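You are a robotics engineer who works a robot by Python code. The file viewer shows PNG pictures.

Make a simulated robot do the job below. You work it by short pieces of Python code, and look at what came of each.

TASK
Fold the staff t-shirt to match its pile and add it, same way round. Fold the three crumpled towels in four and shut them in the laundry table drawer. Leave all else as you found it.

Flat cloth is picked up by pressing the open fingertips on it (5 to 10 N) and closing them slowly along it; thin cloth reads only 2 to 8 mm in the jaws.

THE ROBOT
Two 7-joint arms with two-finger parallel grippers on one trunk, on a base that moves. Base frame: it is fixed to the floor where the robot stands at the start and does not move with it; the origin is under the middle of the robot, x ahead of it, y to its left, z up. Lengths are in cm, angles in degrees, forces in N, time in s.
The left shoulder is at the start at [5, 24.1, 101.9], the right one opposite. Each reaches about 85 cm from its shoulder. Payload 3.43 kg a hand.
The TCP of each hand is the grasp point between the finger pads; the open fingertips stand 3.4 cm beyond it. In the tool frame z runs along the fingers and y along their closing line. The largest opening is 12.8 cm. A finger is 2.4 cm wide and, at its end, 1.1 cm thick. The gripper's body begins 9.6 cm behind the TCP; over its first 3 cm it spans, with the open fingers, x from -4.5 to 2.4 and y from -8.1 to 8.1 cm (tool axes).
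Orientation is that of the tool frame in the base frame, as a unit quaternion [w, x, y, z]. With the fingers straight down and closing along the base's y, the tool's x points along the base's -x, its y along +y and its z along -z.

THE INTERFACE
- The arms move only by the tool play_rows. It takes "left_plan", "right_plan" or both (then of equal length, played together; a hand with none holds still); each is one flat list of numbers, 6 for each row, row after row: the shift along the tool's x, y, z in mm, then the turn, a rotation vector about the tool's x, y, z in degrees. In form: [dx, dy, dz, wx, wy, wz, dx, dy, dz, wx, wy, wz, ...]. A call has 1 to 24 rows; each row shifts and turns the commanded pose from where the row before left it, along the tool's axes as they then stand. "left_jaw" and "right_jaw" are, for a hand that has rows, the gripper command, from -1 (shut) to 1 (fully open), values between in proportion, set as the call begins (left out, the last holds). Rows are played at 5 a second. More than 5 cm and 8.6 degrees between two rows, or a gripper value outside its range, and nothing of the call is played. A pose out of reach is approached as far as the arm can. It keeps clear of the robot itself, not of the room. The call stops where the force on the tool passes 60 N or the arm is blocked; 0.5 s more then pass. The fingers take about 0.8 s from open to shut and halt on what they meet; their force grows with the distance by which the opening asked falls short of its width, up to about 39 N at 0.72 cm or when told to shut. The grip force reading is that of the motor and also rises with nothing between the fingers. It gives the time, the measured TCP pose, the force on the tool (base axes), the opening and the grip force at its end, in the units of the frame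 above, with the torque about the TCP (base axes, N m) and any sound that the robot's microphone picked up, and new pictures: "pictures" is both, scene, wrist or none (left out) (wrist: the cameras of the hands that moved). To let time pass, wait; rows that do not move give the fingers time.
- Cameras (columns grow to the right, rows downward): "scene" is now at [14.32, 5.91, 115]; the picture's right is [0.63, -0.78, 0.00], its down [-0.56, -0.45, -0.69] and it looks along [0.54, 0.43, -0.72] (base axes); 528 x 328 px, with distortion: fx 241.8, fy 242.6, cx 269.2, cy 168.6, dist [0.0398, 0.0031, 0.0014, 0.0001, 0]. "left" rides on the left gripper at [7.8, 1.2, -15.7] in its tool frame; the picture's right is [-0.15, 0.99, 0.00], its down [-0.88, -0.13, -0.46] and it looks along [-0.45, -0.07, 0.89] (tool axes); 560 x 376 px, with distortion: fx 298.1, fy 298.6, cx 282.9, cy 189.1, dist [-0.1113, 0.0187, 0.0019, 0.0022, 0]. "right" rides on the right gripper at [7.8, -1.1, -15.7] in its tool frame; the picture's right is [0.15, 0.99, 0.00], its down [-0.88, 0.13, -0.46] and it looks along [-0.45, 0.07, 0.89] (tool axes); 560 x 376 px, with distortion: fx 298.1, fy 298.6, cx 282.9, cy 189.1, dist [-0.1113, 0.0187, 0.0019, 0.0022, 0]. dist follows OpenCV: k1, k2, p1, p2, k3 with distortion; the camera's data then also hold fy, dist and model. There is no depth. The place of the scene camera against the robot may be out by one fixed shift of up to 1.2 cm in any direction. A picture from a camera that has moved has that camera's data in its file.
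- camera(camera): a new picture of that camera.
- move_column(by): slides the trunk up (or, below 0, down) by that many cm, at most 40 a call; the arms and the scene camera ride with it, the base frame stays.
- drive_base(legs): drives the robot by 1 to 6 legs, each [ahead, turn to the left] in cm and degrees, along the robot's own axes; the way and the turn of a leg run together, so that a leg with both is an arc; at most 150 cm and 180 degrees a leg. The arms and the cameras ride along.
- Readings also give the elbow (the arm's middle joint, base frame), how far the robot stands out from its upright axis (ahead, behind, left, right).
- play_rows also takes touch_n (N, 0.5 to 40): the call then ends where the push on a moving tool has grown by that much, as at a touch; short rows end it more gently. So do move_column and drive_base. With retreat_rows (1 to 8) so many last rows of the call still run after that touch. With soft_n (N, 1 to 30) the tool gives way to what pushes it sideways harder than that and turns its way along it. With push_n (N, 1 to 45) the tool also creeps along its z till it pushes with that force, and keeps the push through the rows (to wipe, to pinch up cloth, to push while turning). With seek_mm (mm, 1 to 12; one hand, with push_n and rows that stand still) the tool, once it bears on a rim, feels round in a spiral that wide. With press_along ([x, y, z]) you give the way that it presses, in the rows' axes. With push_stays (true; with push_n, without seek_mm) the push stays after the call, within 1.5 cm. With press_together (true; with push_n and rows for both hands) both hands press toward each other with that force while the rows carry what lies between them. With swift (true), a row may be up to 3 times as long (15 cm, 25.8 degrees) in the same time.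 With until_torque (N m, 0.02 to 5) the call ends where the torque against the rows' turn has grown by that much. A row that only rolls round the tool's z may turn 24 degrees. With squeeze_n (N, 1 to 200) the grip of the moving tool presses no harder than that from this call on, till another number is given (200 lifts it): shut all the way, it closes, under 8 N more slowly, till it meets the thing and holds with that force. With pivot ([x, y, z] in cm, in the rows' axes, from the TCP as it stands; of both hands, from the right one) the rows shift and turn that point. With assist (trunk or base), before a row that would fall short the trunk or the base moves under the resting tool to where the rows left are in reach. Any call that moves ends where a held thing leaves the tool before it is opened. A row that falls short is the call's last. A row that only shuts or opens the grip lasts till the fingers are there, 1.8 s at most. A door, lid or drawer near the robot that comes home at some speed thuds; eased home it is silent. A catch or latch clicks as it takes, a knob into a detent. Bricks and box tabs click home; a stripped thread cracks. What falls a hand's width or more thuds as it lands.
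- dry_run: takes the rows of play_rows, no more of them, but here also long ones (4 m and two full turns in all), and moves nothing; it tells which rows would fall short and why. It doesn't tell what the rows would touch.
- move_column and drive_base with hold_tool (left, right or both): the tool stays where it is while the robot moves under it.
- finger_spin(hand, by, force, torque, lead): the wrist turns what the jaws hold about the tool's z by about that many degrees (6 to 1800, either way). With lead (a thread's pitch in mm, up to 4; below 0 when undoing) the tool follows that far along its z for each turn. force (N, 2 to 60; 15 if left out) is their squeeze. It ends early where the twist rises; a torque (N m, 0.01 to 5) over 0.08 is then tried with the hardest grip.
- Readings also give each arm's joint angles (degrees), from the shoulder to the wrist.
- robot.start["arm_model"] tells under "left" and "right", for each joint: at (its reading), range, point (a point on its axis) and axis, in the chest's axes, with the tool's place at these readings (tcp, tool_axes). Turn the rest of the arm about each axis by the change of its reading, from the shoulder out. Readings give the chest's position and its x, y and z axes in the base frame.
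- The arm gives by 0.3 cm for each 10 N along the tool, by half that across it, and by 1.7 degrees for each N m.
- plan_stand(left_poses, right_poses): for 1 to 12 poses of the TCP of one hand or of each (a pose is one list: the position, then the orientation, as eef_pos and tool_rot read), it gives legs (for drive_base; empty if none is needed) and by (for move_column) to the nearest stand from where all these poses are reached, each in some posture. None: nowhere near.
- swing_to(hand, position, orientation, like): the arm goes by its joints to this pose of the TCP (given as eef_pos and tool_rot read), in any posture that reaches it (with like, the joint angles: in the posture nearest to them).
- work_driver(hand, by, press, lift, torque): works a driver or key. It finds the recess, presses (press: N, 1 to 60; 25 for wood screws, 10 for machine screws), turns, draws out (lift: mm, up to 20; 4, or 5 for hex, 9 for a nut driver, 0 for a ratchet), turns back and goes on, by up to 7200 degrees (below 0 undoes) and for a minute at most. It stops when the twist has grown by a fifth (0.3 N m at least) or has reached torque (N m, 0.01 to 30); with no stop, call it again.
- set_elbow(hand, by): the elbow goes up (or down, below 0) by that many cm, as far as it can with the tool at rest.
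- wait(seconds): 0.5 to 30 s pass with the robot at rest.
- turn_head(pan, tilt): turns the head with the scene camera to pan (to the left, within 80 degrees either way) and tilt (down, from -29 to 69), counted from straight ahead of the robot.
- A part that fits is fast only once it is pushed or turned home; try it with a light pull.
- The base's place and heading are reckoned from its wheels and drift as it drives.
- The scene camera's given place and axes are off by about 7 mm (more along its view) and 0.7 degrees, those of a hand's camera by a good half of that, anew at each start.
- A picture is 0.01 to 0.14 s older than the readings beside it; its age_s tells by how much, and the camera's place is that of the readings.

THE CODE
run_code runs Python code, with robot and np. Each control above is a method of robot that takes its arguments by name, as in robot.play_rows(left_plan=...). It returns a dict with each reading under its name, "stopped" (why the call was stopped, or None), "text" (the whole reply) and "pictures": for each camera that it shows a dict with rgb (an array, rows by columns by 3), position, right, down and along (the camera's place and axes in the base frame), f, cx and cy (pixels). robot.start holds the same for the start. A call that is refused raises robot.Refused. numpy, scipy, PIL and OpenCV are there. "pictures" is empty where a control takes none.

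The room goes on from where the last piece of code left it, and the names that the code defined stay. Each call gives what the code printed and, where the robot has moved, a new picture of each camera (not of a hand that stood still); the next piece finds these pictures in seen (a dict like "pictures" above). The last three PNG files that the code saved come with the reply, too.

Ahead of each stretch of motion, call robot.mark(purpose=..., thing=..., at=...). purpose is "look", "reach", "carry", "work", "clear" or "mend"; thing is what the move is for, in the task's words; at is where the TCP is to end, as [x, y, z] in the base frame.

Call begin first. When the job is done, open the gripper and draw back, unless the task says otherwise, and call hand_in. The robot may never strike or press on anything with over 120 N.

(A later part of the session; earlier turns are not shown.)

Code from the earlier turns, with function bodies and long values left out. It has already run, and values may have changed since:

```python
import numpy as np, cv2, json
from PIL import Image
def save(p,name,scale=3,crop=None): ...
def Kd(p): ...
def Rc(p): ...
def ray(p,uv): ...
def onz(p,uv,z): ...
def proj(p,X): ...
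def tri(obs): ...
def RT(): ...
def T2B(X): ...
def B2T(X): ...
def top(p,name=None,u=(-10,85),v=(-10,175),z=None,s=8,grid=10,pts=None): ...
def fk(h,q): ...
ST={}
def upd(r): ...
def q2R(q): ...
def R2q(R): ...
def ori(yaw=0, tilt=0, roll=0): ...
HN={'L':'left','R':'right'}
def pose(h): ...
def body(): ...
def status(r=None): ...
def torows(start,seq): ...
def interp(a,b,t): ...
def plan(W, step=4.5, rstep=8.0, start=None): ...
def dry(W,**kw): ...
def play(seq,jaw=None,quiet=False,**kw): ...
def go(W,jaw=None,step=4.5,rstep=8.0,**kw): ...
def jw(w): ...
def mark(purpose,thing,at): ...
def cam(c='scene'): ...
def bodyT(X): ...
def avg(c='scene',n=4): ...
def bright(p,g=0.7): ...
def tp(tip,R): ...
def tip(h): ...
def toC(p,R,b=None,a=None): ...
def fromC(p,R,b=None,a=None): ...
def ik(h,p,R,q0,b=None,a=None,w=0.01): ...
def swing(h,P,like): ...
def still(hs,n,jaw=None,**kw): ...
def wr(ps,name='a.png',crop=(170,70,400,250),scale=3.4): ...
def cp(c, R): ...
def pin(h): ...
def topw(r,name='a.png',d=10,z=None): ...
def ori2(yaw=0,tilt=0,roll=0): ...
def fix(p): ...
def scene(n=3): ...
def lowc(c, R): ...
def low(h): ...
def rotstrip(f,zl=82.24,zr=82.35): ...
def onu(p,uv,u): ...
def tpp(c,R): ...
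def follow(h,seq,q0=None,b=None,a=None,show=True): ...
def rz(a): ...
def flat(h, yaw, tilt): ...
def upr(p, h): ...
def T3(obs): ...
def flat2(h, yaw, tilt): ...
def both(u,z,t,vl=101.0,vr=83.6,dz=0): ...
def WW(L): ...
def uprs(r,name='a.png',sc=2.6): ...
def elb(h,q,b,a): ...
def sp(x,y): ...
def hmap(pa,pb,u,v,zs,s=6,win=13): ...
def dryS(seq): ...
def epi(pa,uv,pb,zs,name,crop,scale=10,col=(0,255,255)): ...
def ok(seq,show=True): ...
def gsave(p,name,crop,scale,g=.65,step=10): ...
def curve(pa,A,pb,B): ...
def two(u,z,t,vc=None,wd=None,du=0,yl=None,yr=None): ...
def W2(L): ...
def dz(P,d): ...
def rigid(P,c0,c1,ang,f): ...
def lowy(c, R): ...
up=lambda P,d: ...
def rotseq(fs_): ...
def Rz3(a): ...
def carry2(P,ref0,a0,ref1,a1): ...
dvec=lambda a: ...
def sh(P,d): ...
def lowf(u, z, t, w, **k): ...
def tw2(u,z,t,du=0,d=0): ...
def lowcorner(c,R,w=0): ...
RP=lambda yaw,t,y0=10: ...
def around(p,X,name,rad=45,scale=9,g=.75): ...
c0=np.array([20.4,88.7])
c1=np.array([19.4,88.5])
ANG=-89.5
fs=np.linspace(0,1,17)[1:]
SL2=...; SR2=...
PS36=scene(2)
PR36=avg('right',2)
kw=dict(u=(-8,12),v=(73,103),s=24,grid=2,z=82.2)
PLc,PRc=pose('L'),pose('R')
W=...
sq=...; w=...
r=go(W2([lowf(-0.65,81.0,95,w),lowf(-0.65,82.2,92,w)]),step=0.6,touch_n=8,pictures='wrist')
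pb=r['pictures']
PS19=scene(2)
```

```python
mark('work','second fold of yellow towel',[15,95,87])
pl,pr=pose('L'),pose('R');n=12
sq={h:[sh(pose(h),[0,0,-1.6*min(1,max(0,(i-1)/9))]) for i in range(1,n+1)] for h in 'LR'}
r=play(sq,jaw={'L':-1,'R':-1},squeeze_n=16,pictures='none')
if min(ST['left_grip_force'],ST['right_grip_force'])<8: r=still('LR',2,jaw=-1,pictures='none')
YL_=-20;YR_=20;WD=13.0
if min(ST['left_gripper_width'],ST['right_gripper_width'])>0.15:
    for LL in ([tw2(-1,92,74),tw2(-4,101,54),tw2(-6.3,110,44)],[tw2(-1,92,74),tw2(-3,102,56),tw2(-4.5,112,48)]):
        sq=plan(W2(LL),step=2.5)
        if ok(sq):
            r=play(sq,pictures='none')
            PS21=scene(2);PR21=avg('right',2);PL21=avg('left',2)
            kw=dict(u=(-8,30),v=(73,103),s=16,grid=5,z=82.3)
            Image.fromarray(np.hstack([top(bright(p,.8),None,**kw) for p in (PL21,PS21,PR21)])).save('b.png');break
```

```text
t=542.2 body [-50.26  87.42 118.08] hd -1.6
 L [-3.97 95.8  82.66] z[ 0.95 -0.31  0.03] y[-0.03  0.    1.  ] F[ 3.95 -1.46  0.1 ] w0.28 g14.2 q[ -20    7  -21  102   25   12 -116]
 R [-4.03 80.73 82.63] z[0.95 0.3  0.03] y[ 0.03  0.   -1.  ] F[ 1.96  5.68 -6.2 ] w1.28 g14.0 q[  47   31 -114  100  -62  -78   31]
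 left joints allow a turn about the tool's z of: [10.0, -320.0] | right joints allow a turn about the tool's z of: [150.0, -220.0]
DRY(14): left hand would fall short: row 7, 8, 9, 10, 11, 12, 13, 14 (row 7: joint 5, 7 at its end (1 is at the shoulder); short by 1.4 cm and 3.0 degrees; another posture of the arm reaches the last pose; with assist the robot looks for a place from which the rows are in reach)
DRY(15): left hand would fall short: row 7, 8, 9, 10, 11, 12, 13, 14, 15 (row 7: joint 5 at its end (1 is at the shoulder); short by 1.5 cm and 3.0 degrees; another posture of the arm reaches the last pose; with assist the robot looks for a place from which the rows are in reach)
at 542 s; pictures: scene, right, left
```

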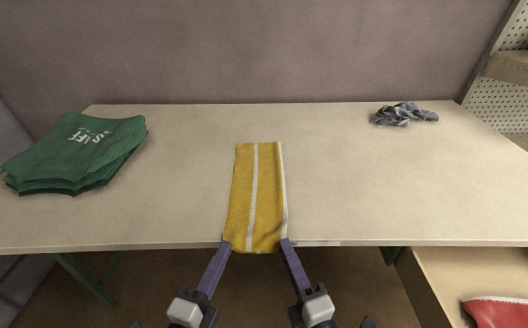

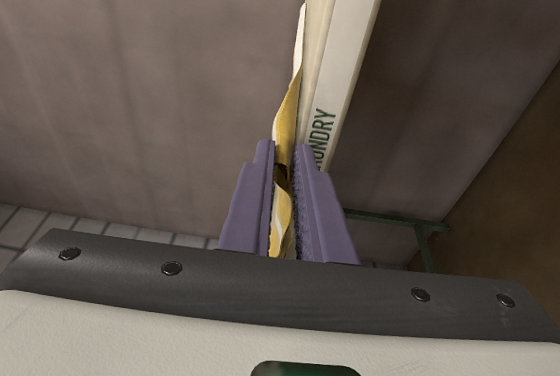

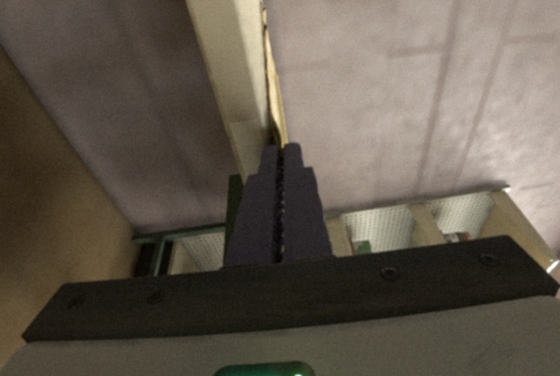

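```python
found=[]
for yl in (-20,-14,-26,-32):
  for first in ([(-.7,85.5,86),(-1,92,74)],[(-.7,84,80),(-1,91,66)],[(-2.5,88,88),(-3,94,76)],[(1,86,84),(1,93,72)]):
    YL_=yl
    LL=[tw2(*f) for f in first]+[tw2(-4,101,54),tw2(-6.3,110,44)]
    sq=plan(W2(LL),step=2.5)
    t=robot.dry_run(**{HN[h]+'_plan':torows(pose(h),sq[h]) for h in sq})['text']
    print(yl,first,len(sq['L']),t[:150])
    if 'short' not in t: found.append((yl,sq))
```

```text
-20 [(-0.7, 85.5, 86), (-1, 92, 74)] 14 left hand would fall short: row 7, 8, 9, 10, 11, 12, 13, 14 (row 7: joint 5 at its end (1 is at the shoulder); short by 1.4 cm and 3.0 degrees; anothe
-20 [(-0.7, 84, 80), (-1, 91, 66)] 15 left hand would fall short: row 7, 8, 9, 10, 11, 12, 13, 14, 15 (row 7: joint 5 at its end (1 is at the shoulder); short by 2.1 cm and 2.0 degrees; an
-20 [(-2.5, 88, 88), (-3, 94, 76)] 14 left hand would fall short: row 8, 9, 10, 11, 12, 13, 14 (row 8: joint 4, 5, 7 at its end (1 is at the shoulder); short by 1.7 cm and 5.0 degrees; ano
-20 [(1, 86, 84), (1, 93, 72)] 14 left hand would fall short: row 7, 8, 9, 10, 11, 12, 13, 14 (row 7: joint 5 at its end (1 is at the shoulder); short by 1.1 cm and 2.0 degrees; anothe
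-14 [(-0.7, 85.5, 86), (-1, 92, 74)] 14 left hand would fall short: row 7, 8, 9, 10, 11, 12, 13, 14 (row 7: joint 5, 7 at its end (1 is at the shoulder); short by 1.7 cm and 4.0 degrees; ano
-14 [(-0.7, 84, 80), (-1, 91, 66)] 15 left hand would fall short: row 7, 8, 9, 10, 11, 12, 13, 14, 15 (row 7: joint 5, 7 at its end (1 is at the shoulder); short by 2.4 cm and 3.0 degrees;
-14 [(-2.5, 88, 88), (-3, 94, 76)] 14 left hand would fall short: row 8, 9, 10, 11, 12, 13, 14 (row 8: joint 5, 7 at its end (1 is at the shoulder); short by 2.0 cm and 5.0 degrees; anothe
-14 [(1, 86, 84), (1, 93, 72)] 15 left hand would fall short: row 7, 8, 9, 10, 11, 12, 13, 14, 15 (row 7: joint 5, 7 at its end (1 is at the shoulder); short by 1.1 cm and 2.0 degrees;
-26 [(-0.7, 85.5, 86), (-1, 92, 74)] 14 left hand would fall short: row 9, 10, 11, 12, 13, 14 (row 9: joint 4 at its end (1 is at the shoulder); short by 0.7 cm and 1.0 degrees; another post
-26 [(-0.7, 84, 80), (-1, 91, 66)] 15 left hand would fall short: row 11, 12, 13, 14, 15 (row 11: joint 4 at its end (1 is at the shoulder); short by 2.2 cm and 2.0 degrees; another postur
-26 [(-2.5, 88, 88), (-3, 94, 76)] 14 left hand would fall short: row 9, 10, 11, 12, 13, 14 (row 9: joint 4 at its end (1 is at the shoulder); short by 2.1 cm and 6.0 degrees; another post
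-26 [(1, 86, 84), (1, 93, 72)] 14 left hand would fall short: row 10, 11, 12, 13, 14 (row 10: joint 4 at its end (1 is at the shoulder); short by 1.8 cm and 3.0 degrees; another postur
-32 [(-0.7, 85.5, 86), (-1, 92, 74)] 14 every row is in reach
-32 [(-0.7, 84, 80), (-1, 91, 66)] 16 every row is in reach
-32 [(-2.5, 88, 88), (-3, 94, 76)] 14 every row is in reach
-32 [(1, 86, 84), (1, 93, 72)] 15 every row is in reach
at 542 s; pictures: scene
```

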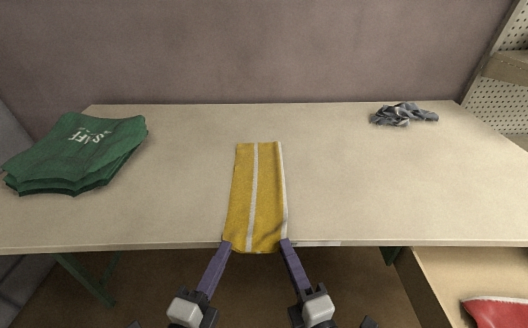

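```python
YL_=-32
LL=[tw2(-.7,85.5,86),tw2(-1,92,74),tw2(-4,101,54),tw2(-6.3,110,44)]
YL_=-26
LF=[tw2(-4.5,104,34),tw2(0,100,30),tw2(7,94,30),tw2(15,85,27)]
if ok(plan(W2(LL+LF),step=3.6)):
    r=play(plan(W2(LL),step=2.5),pictures='none')
    PS21=scene(2);PR21=avg('right',2);PL21=avg('left',2)
    kw=dict(u=(-8,30),v=(73,103),s=16,grid=5,z=82.3)
    Image.fromarray(np.hstack([top(bright(p,.8),None,**kw) for p in (PL21,PS21,PR21)])).save('b.png')
```

```text
DRY(21): every row is in reach
t=545.5 body [-50.26  87.42 118.12] hd -1.6
 L [ -8.2   96.54 112.08] z[ 0.59 -0.53 -0.61] y[ 0.72 -0.    0.69] F[ 1.64 -1.52 -1.4 ] w0.28 g14.2 q[  45   17  -12  140   54 -115  -42]
 R [ -8.45  80.63 112.33] z[ 0.65  0.34 -0.68] y[-0.72 -0.01 -0.69] F[ 2.62  2.57 -3.9 ] w1.20 g13.3 q[101  43 -76 137  68 -80  -2]
 left joints allow a turn about the tool's z of: [150.0, -210.0] | right joints allow a turn about the tool's z of: [190.0, -180.0]
at 546 s; pictures: scene, right, left, b.png
```

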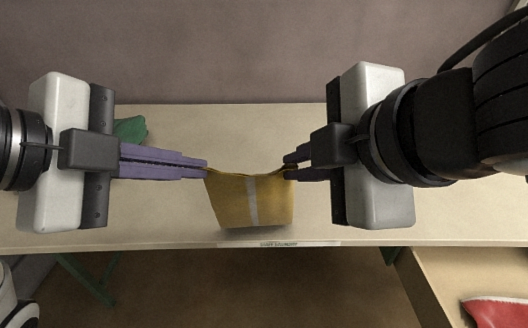

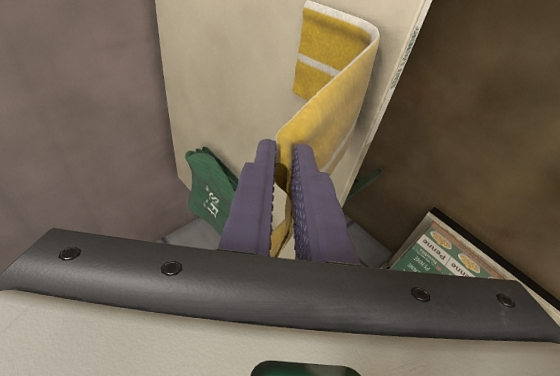

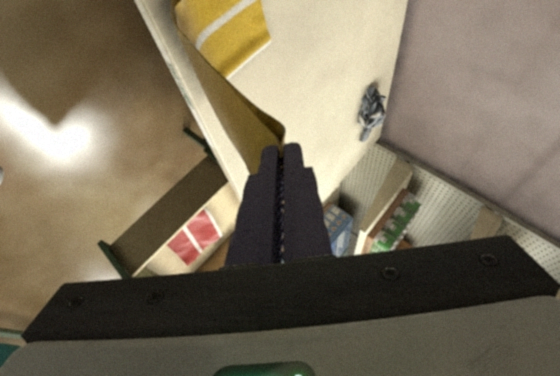

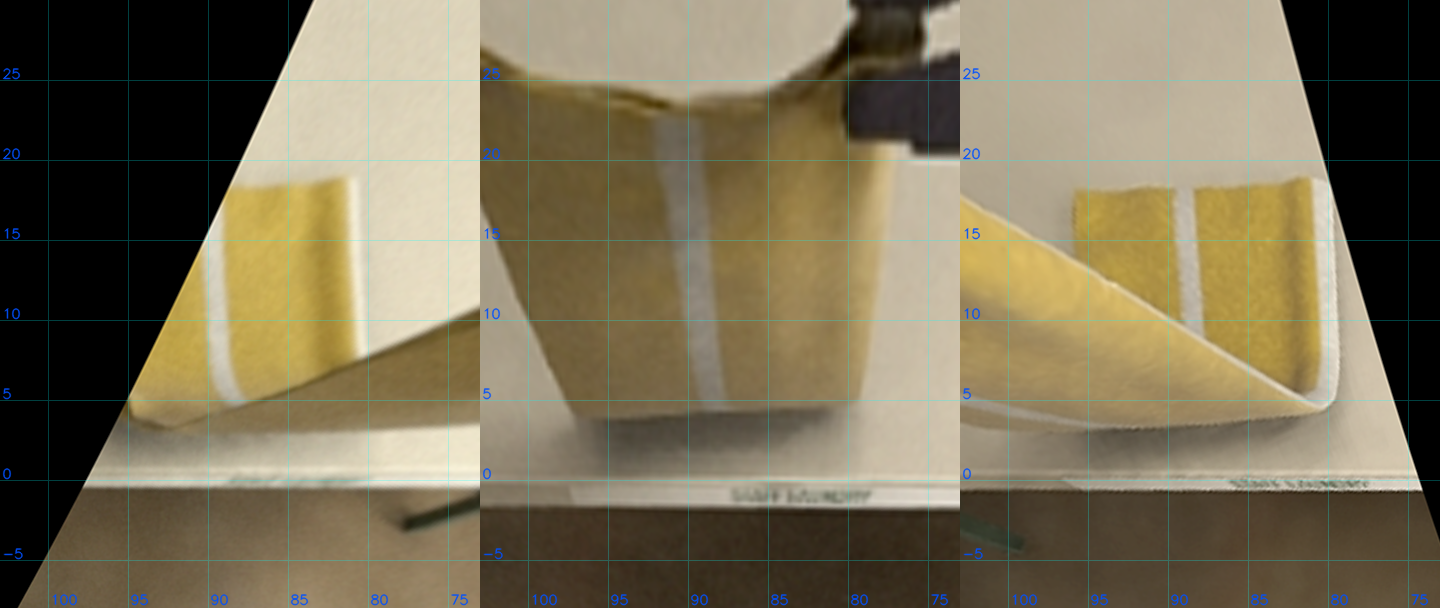

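```python
YL_=-24;YR_=20;VC=88.4
LF=[tw2(-3,106,37),tw2(1.5,102,31),tw2(7.5,96,30),tw2(12.5,88.7,29)]
sq=plan(W2(LF),step=2.4)
if ok(sq):
    r=play(sq,pictures='none')
    PS21=scene(2);PR21=avg('right',2);PL21=avg('left',2)
    kw=dict(u=(-8,26),v=(73,103),s=16,grid=5,z=82.3)
    Image.fromarray(np.hstack([top(bright(p,.8),None,**kw) for p in (PL21,PS21,PR21)])).save('b.png')
```

```text
DRY(14): every row is in reach
t=549.3 body [-50.26  87.41 118.33] hd -1.6
 L [10.94 96.31 91.37] z[ 0.44 -0.41 -0.8 ] y[ 0.88 -0.    0.48] F[ 2.08 -0.71 -1.2 ] w0.28 g13.8 q[ 48  25 -40  89  50 -75 -57]
 R [10.94 80.8  91.49] z[ 0.46  0.35 -0.82] y[-0.87  0.   -0.48] F[ 1.92  2.67 -4.  ] w1.14 g14.7 q[ 79  29 -87  85  68 -54 -36]
 left joints allow a turn about the tool's z of: [130.0, -220.0] | right joints allow a turn about the tool's z of: [260.0, -140.0]
at 549 s; pictures: scene, right, left, b.png
```

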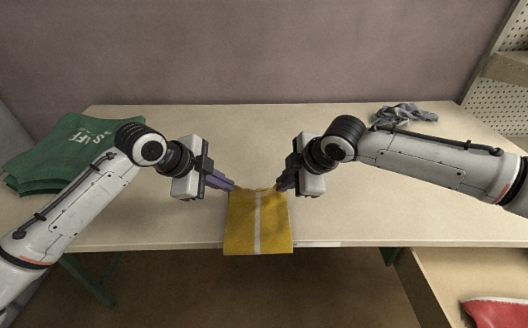

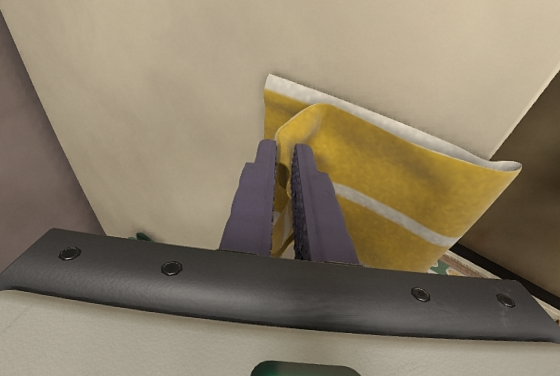

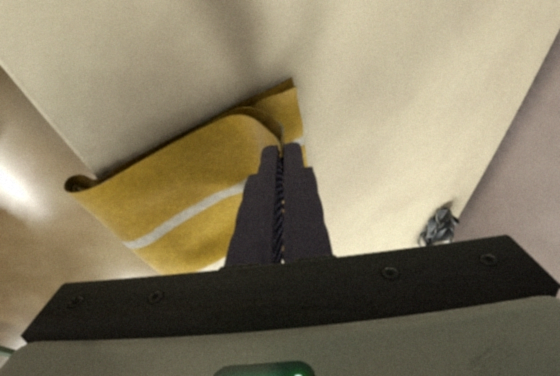

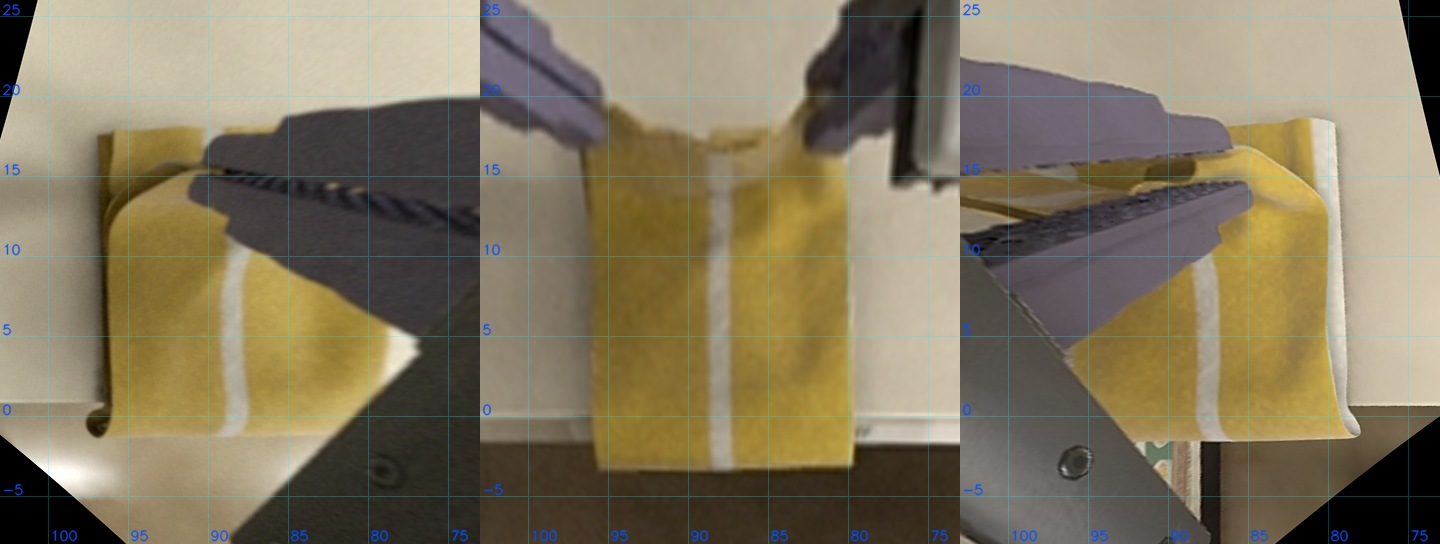

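```python
VC=88.4;WD=13.2
r=go(W2([tw2(13.6,86.6,28),tw2(14.7,85.0,26)]),step=1.6,pictures='none',quiet=True)
mark('clear','yellow towel',pose('L')[0]+[0,4,7])
r=still('LR',3,jaw={'L':jw(2.2),'R':jw(2.8)},squeeze_n=200,pictures='none')
Wc={h:[(pose(h)[0]+[0.6,1.0*s,2.5],None),(pose(h)[0]+[1.0,4*s,6],None)] for h,s in (('L',1),('R',-1))}
r=go(Wc,step=2.3,pictures='none')
PS22=scene(2);PR22=avg('right',2);PL22=avg('left',2)
kw=dict(u=(-8,26),v=(73,103),s=16,grid=5,z=82.6)
Image.fromarray(np.hstack([top(bright(p,.8),None,**kw) for p in (PL22,PS22,PR22)])).save('b.png')
```

```text
t=551.9 body [-50.26  87.42 118.33] hd -1.6
 L [13.35 96.41 87.77] z[ 0.4  -0.41 -0.82] y[0.9  0.   0.44] F[ 0.86 -0.25 -0.5 ] w2.17 g0.0 q[ 49  21 -40  77  52 -72 -63]
 R [13.28 80.66 87.85] z[ 0.41  0.35 -0.84] y[-0.9  -0.   -0.44] F[ 1.77  1.78 -1.9 ] w2.83 g0.1 q[ 76  24 -86  73  73 -52 -45]
 left joints allow a turn about the tool's z of: [120.0, -240.0] | right joints allow a turn about the tool's z of: [260.0, -130.0]
t=553.5 body [-50.26  87.42 118.15] hd -1.6
 L [ 14.38 100.43  93.86] z[ 0.4  -0.41 -0.82] y[0.9  0.   0.44] F[ 2.16 -1.88 -1.6 ] w2.17 g0.0 q[ 55  25 -37  78  57 -78 -65]
 R [14.3  76.65 93.85] z[ 0.41  0.35 -0.84] y[-0.9  -0.   -0.44] F[ 2.34  1.61 -2.1 ] w2.83 g0.0 q[ 82  29 -84  75  80 -57 -50]
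 left joints allow a turn about the tool's z of: [110.0, -270.0] | right joints allow a turn about the tool's z of: [230.0, -120.0]
at 553 s; pictures: scene, right, left, b.png
```

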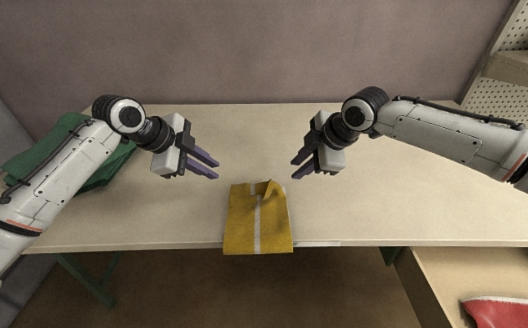

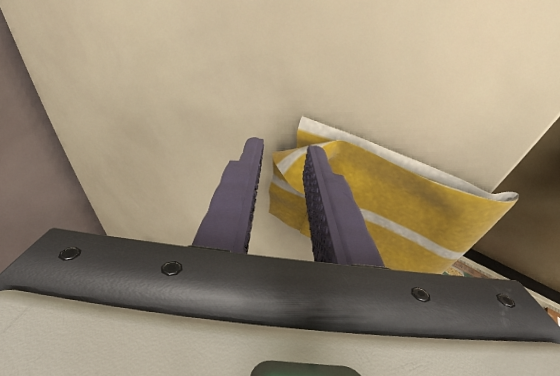

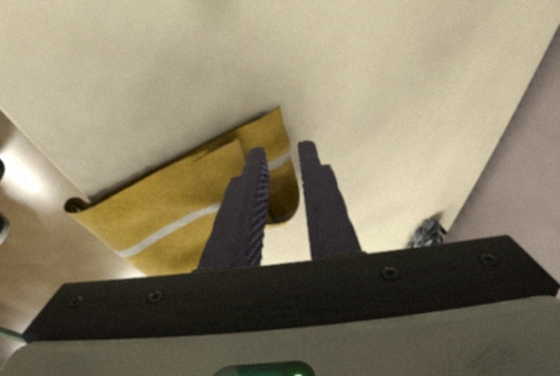

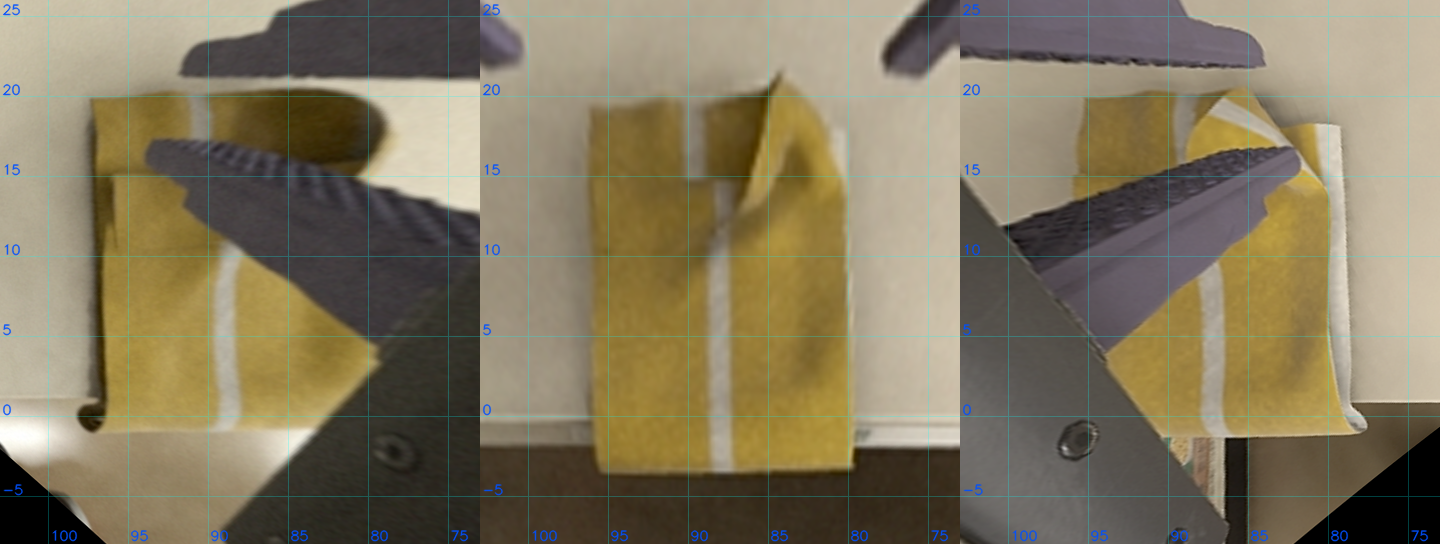

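```python
PS22=scene(5);PR22=avg('right',5);PL22=avg('left',5)
gsave(PS22,'a.png',(215,170,305,225),13,step=5,g=.7);gsave(PR22,'b.png',(255,105,385,250),7.5,g=.7);gsave(PL22,'c.png',(170,95,315,240),7.5,g=.6)
```

```text
at 553 s; pictures: a.png, b.png, c.png
```

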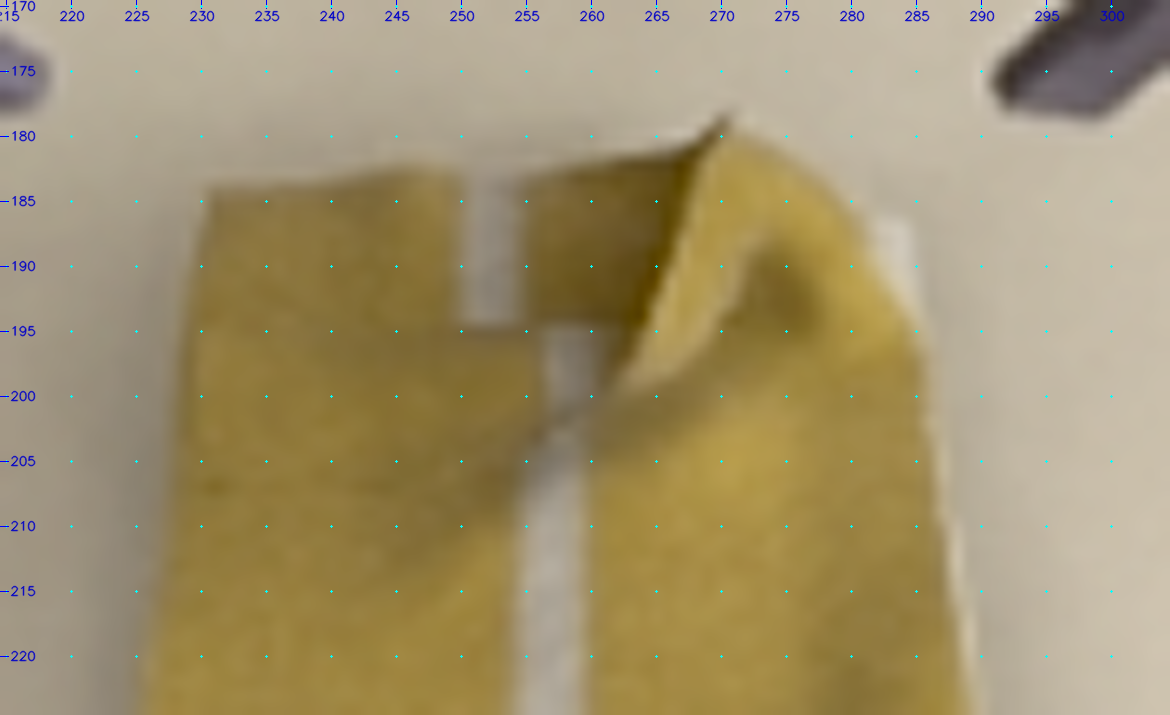

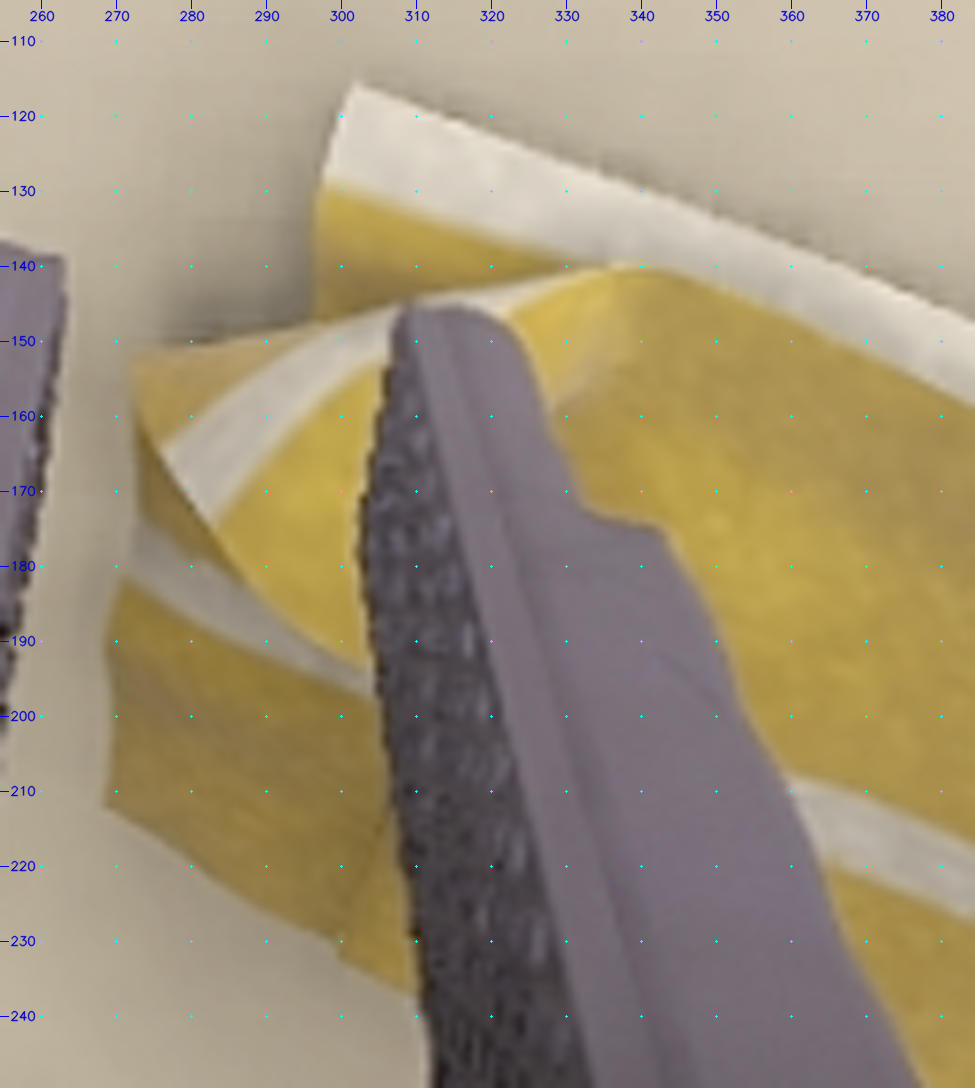

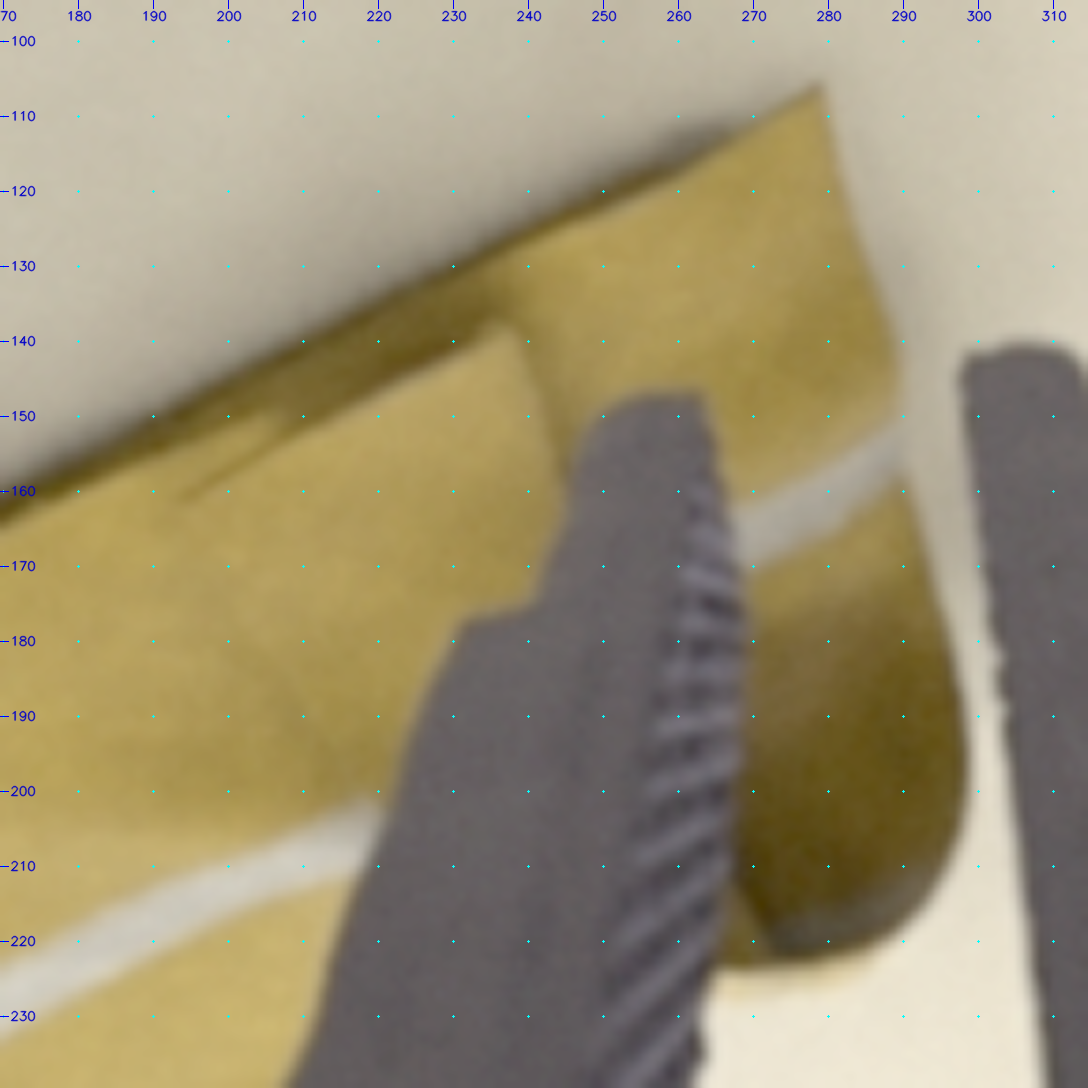

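```python
print(VC,WD,YL_,YR_)
PS=scene();PR=avg('right');PL=avg('left')
top(PS,'a.png',u=(-10,80),v=(0,110),s=9)
save(PR,'b.png',2.2);save(PL,'c.png',2.2)
```

```text
88.4 13.2 -24 20
at 553 s; pictures: a.png, b.png, c.png
```

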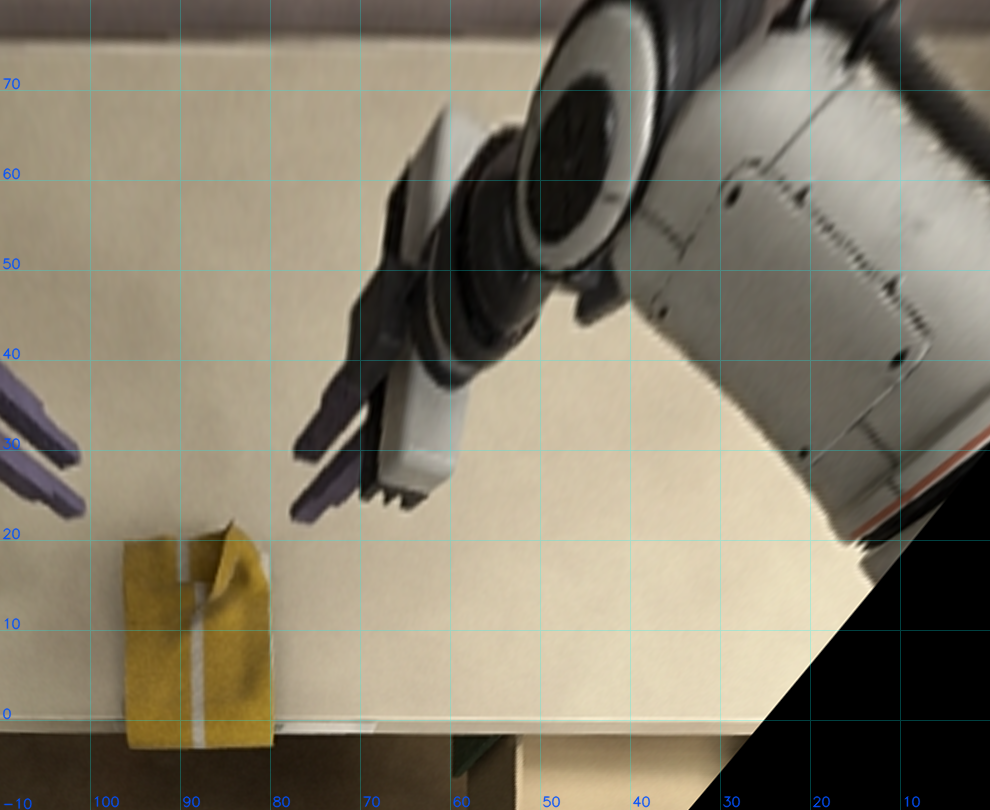

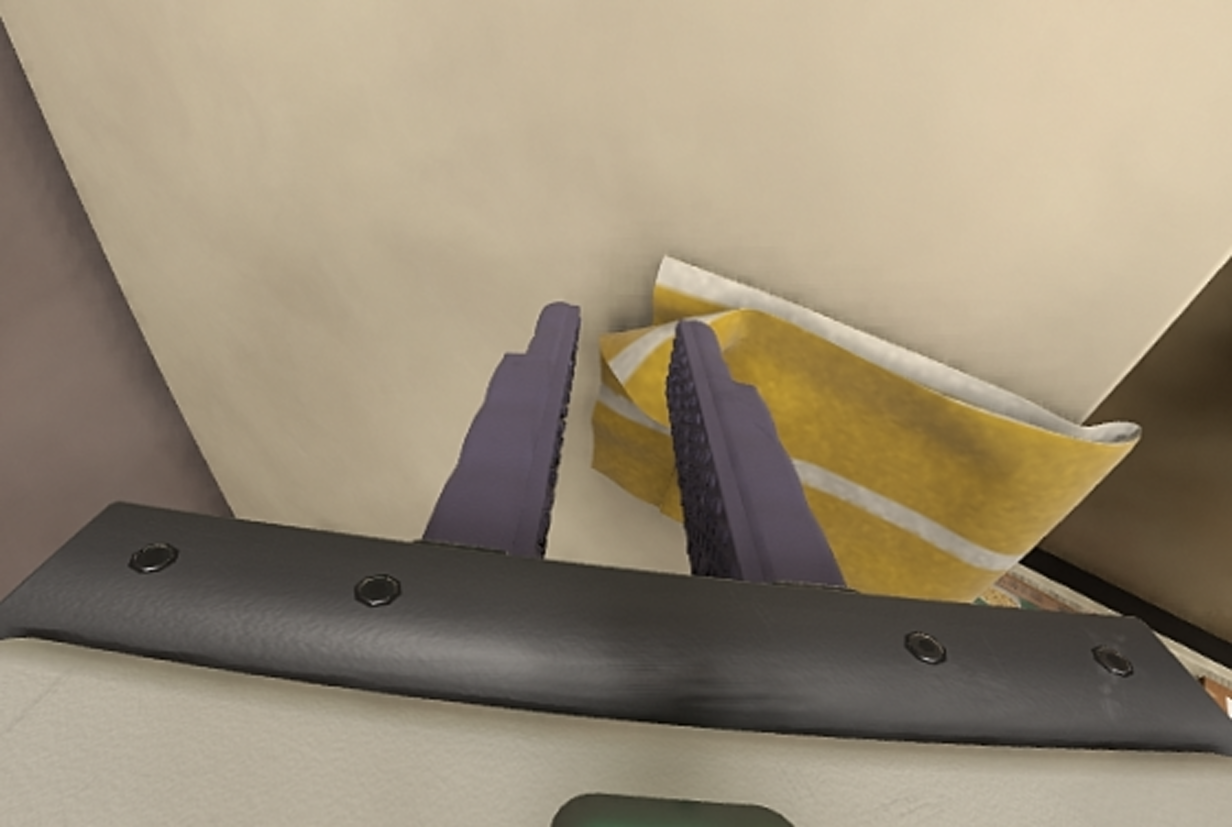

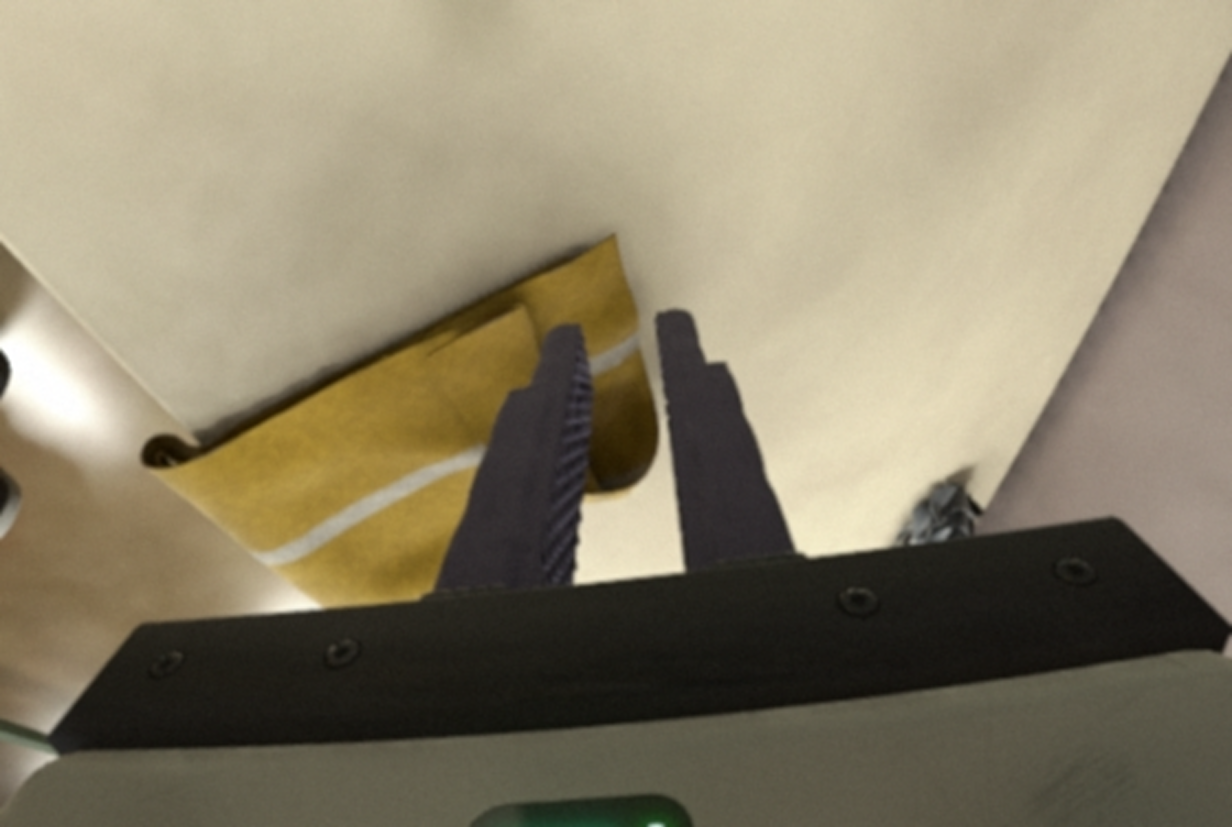

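```python
around(PS,(12,88,83),'a.png',rad=50,scale=10)
gsave(PR,'b.png',(230,90,430,270),5,g=.8)
gsave(PL,'c.png',(150,80,340,250),5.4,g=.6)
print(B2T(PS['position']),B2T(PR['position']),B2T(PL['position']))
status()
```

```text
[-33.39  85.67 132.37] [ 10.07  63.86 105.12] [ 10.49 114.01 104.32]
t=553.5 body [-50.26  87.42 118.15] hd -1.6
 L [ 14.38 100.43  93.86] z[ 0.4  -0.41 -0.82] y[0.9  0.   0.44] F[ 2.16 -1.88 -1.6 ] w2.17 g0.0 q[ 55  25 -37  78  57 -78 -65]
 R [14.3  76.65 93.85] z[ 0.41  0.35 -0.84] y[-0.9  -0.   -0.44] F[ 2.34  1.61 -2.1 ] w2.83 g0.0 q[ 82  29 -84  75  80 -57 -50]
at 553 s; pictures: a.png, b.png, c.png
```

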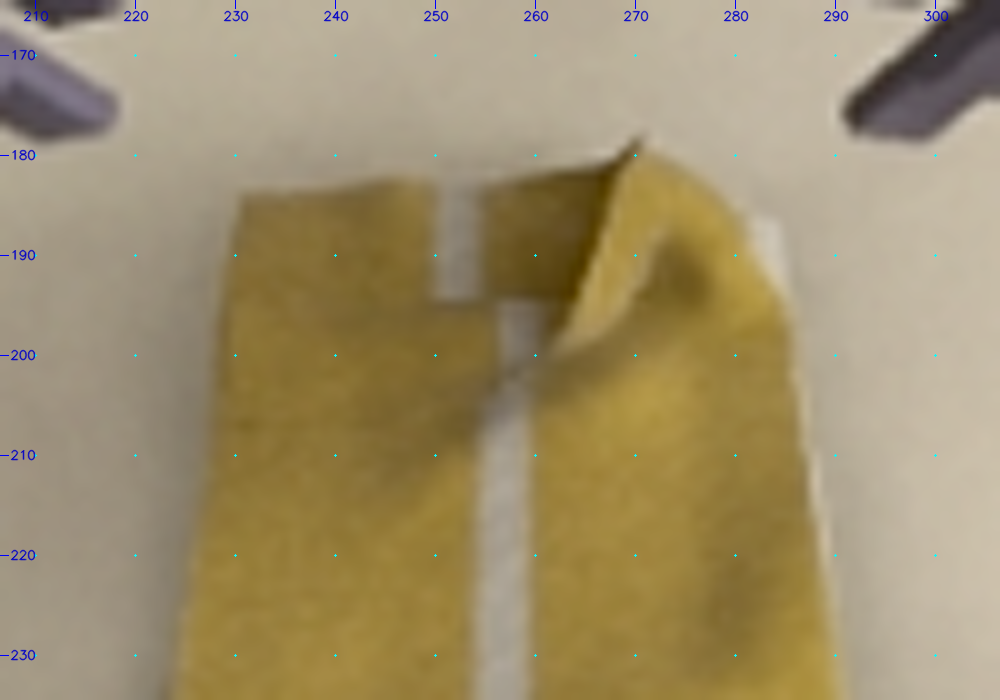

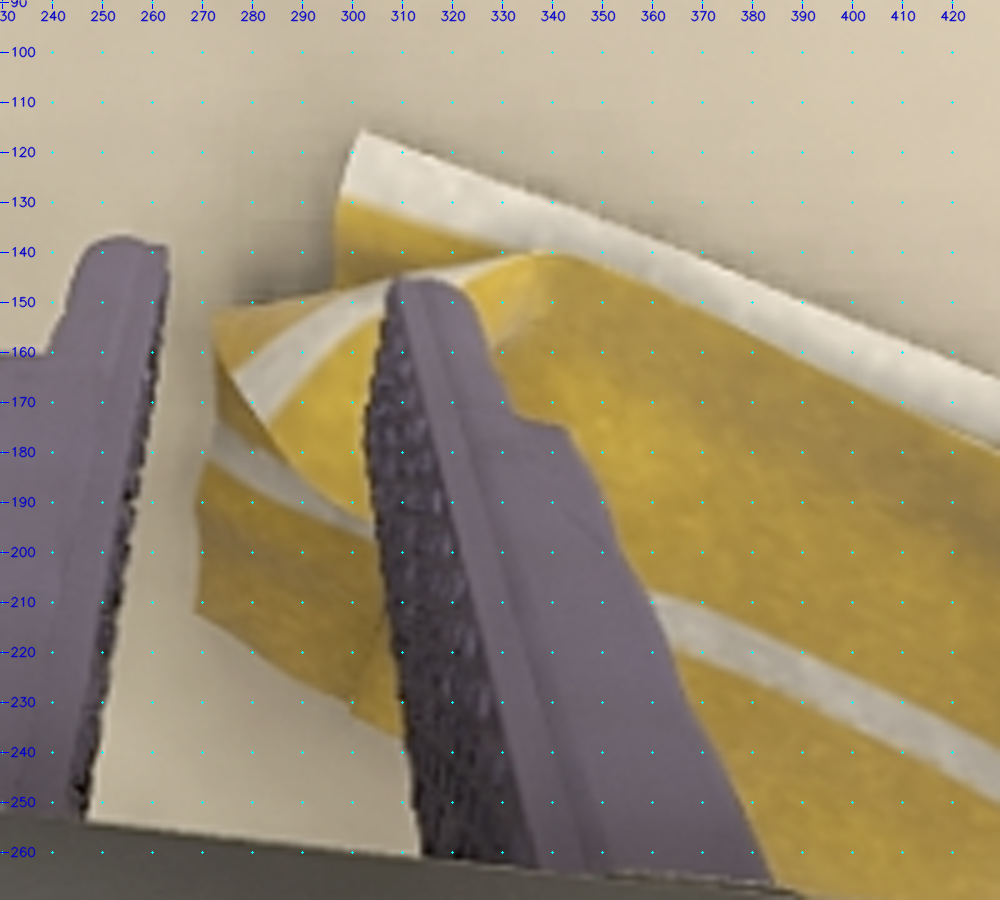

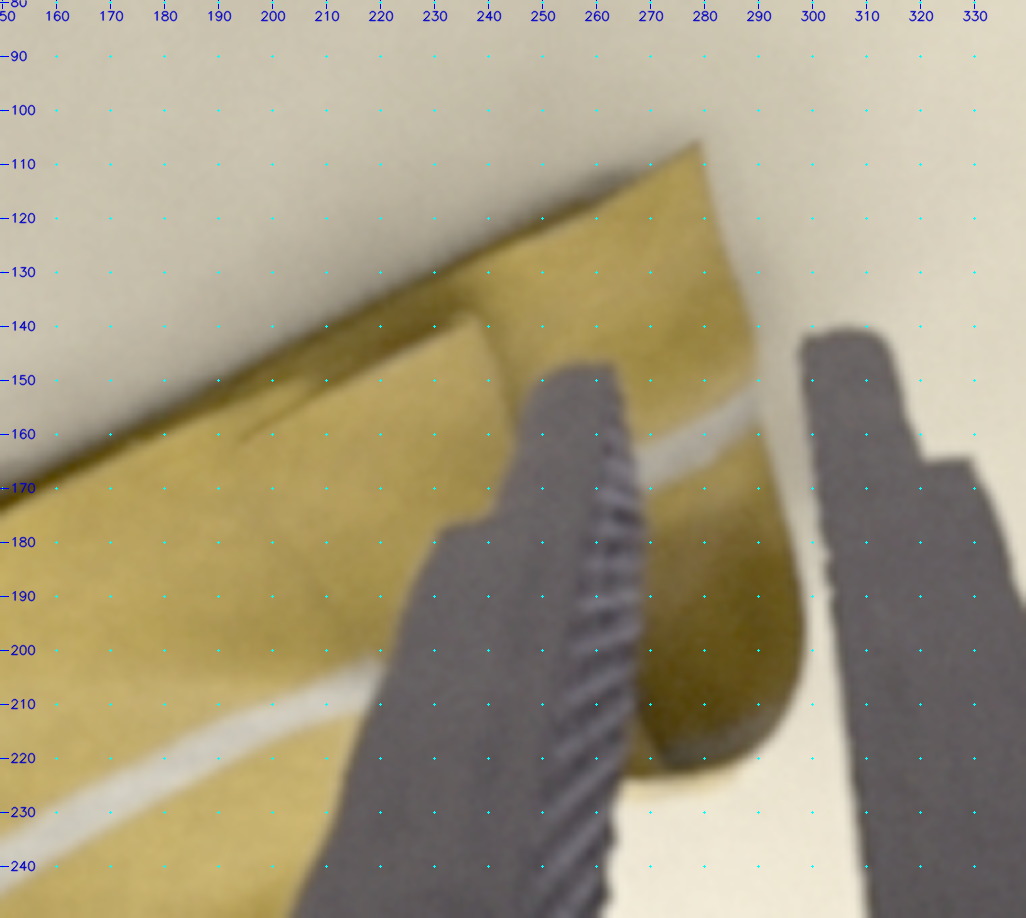

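```python
around(PS,(-2,88,82),'a.png',rad=60,scale=8)
gsave(PR,'b.png',(440,160,560,290),7,g=.8)
gsave(PL,'c.png',(40,170,170,290),7,g=.6)
```

```text
at 553 s; pictures: a.png, b.png, c.png
```

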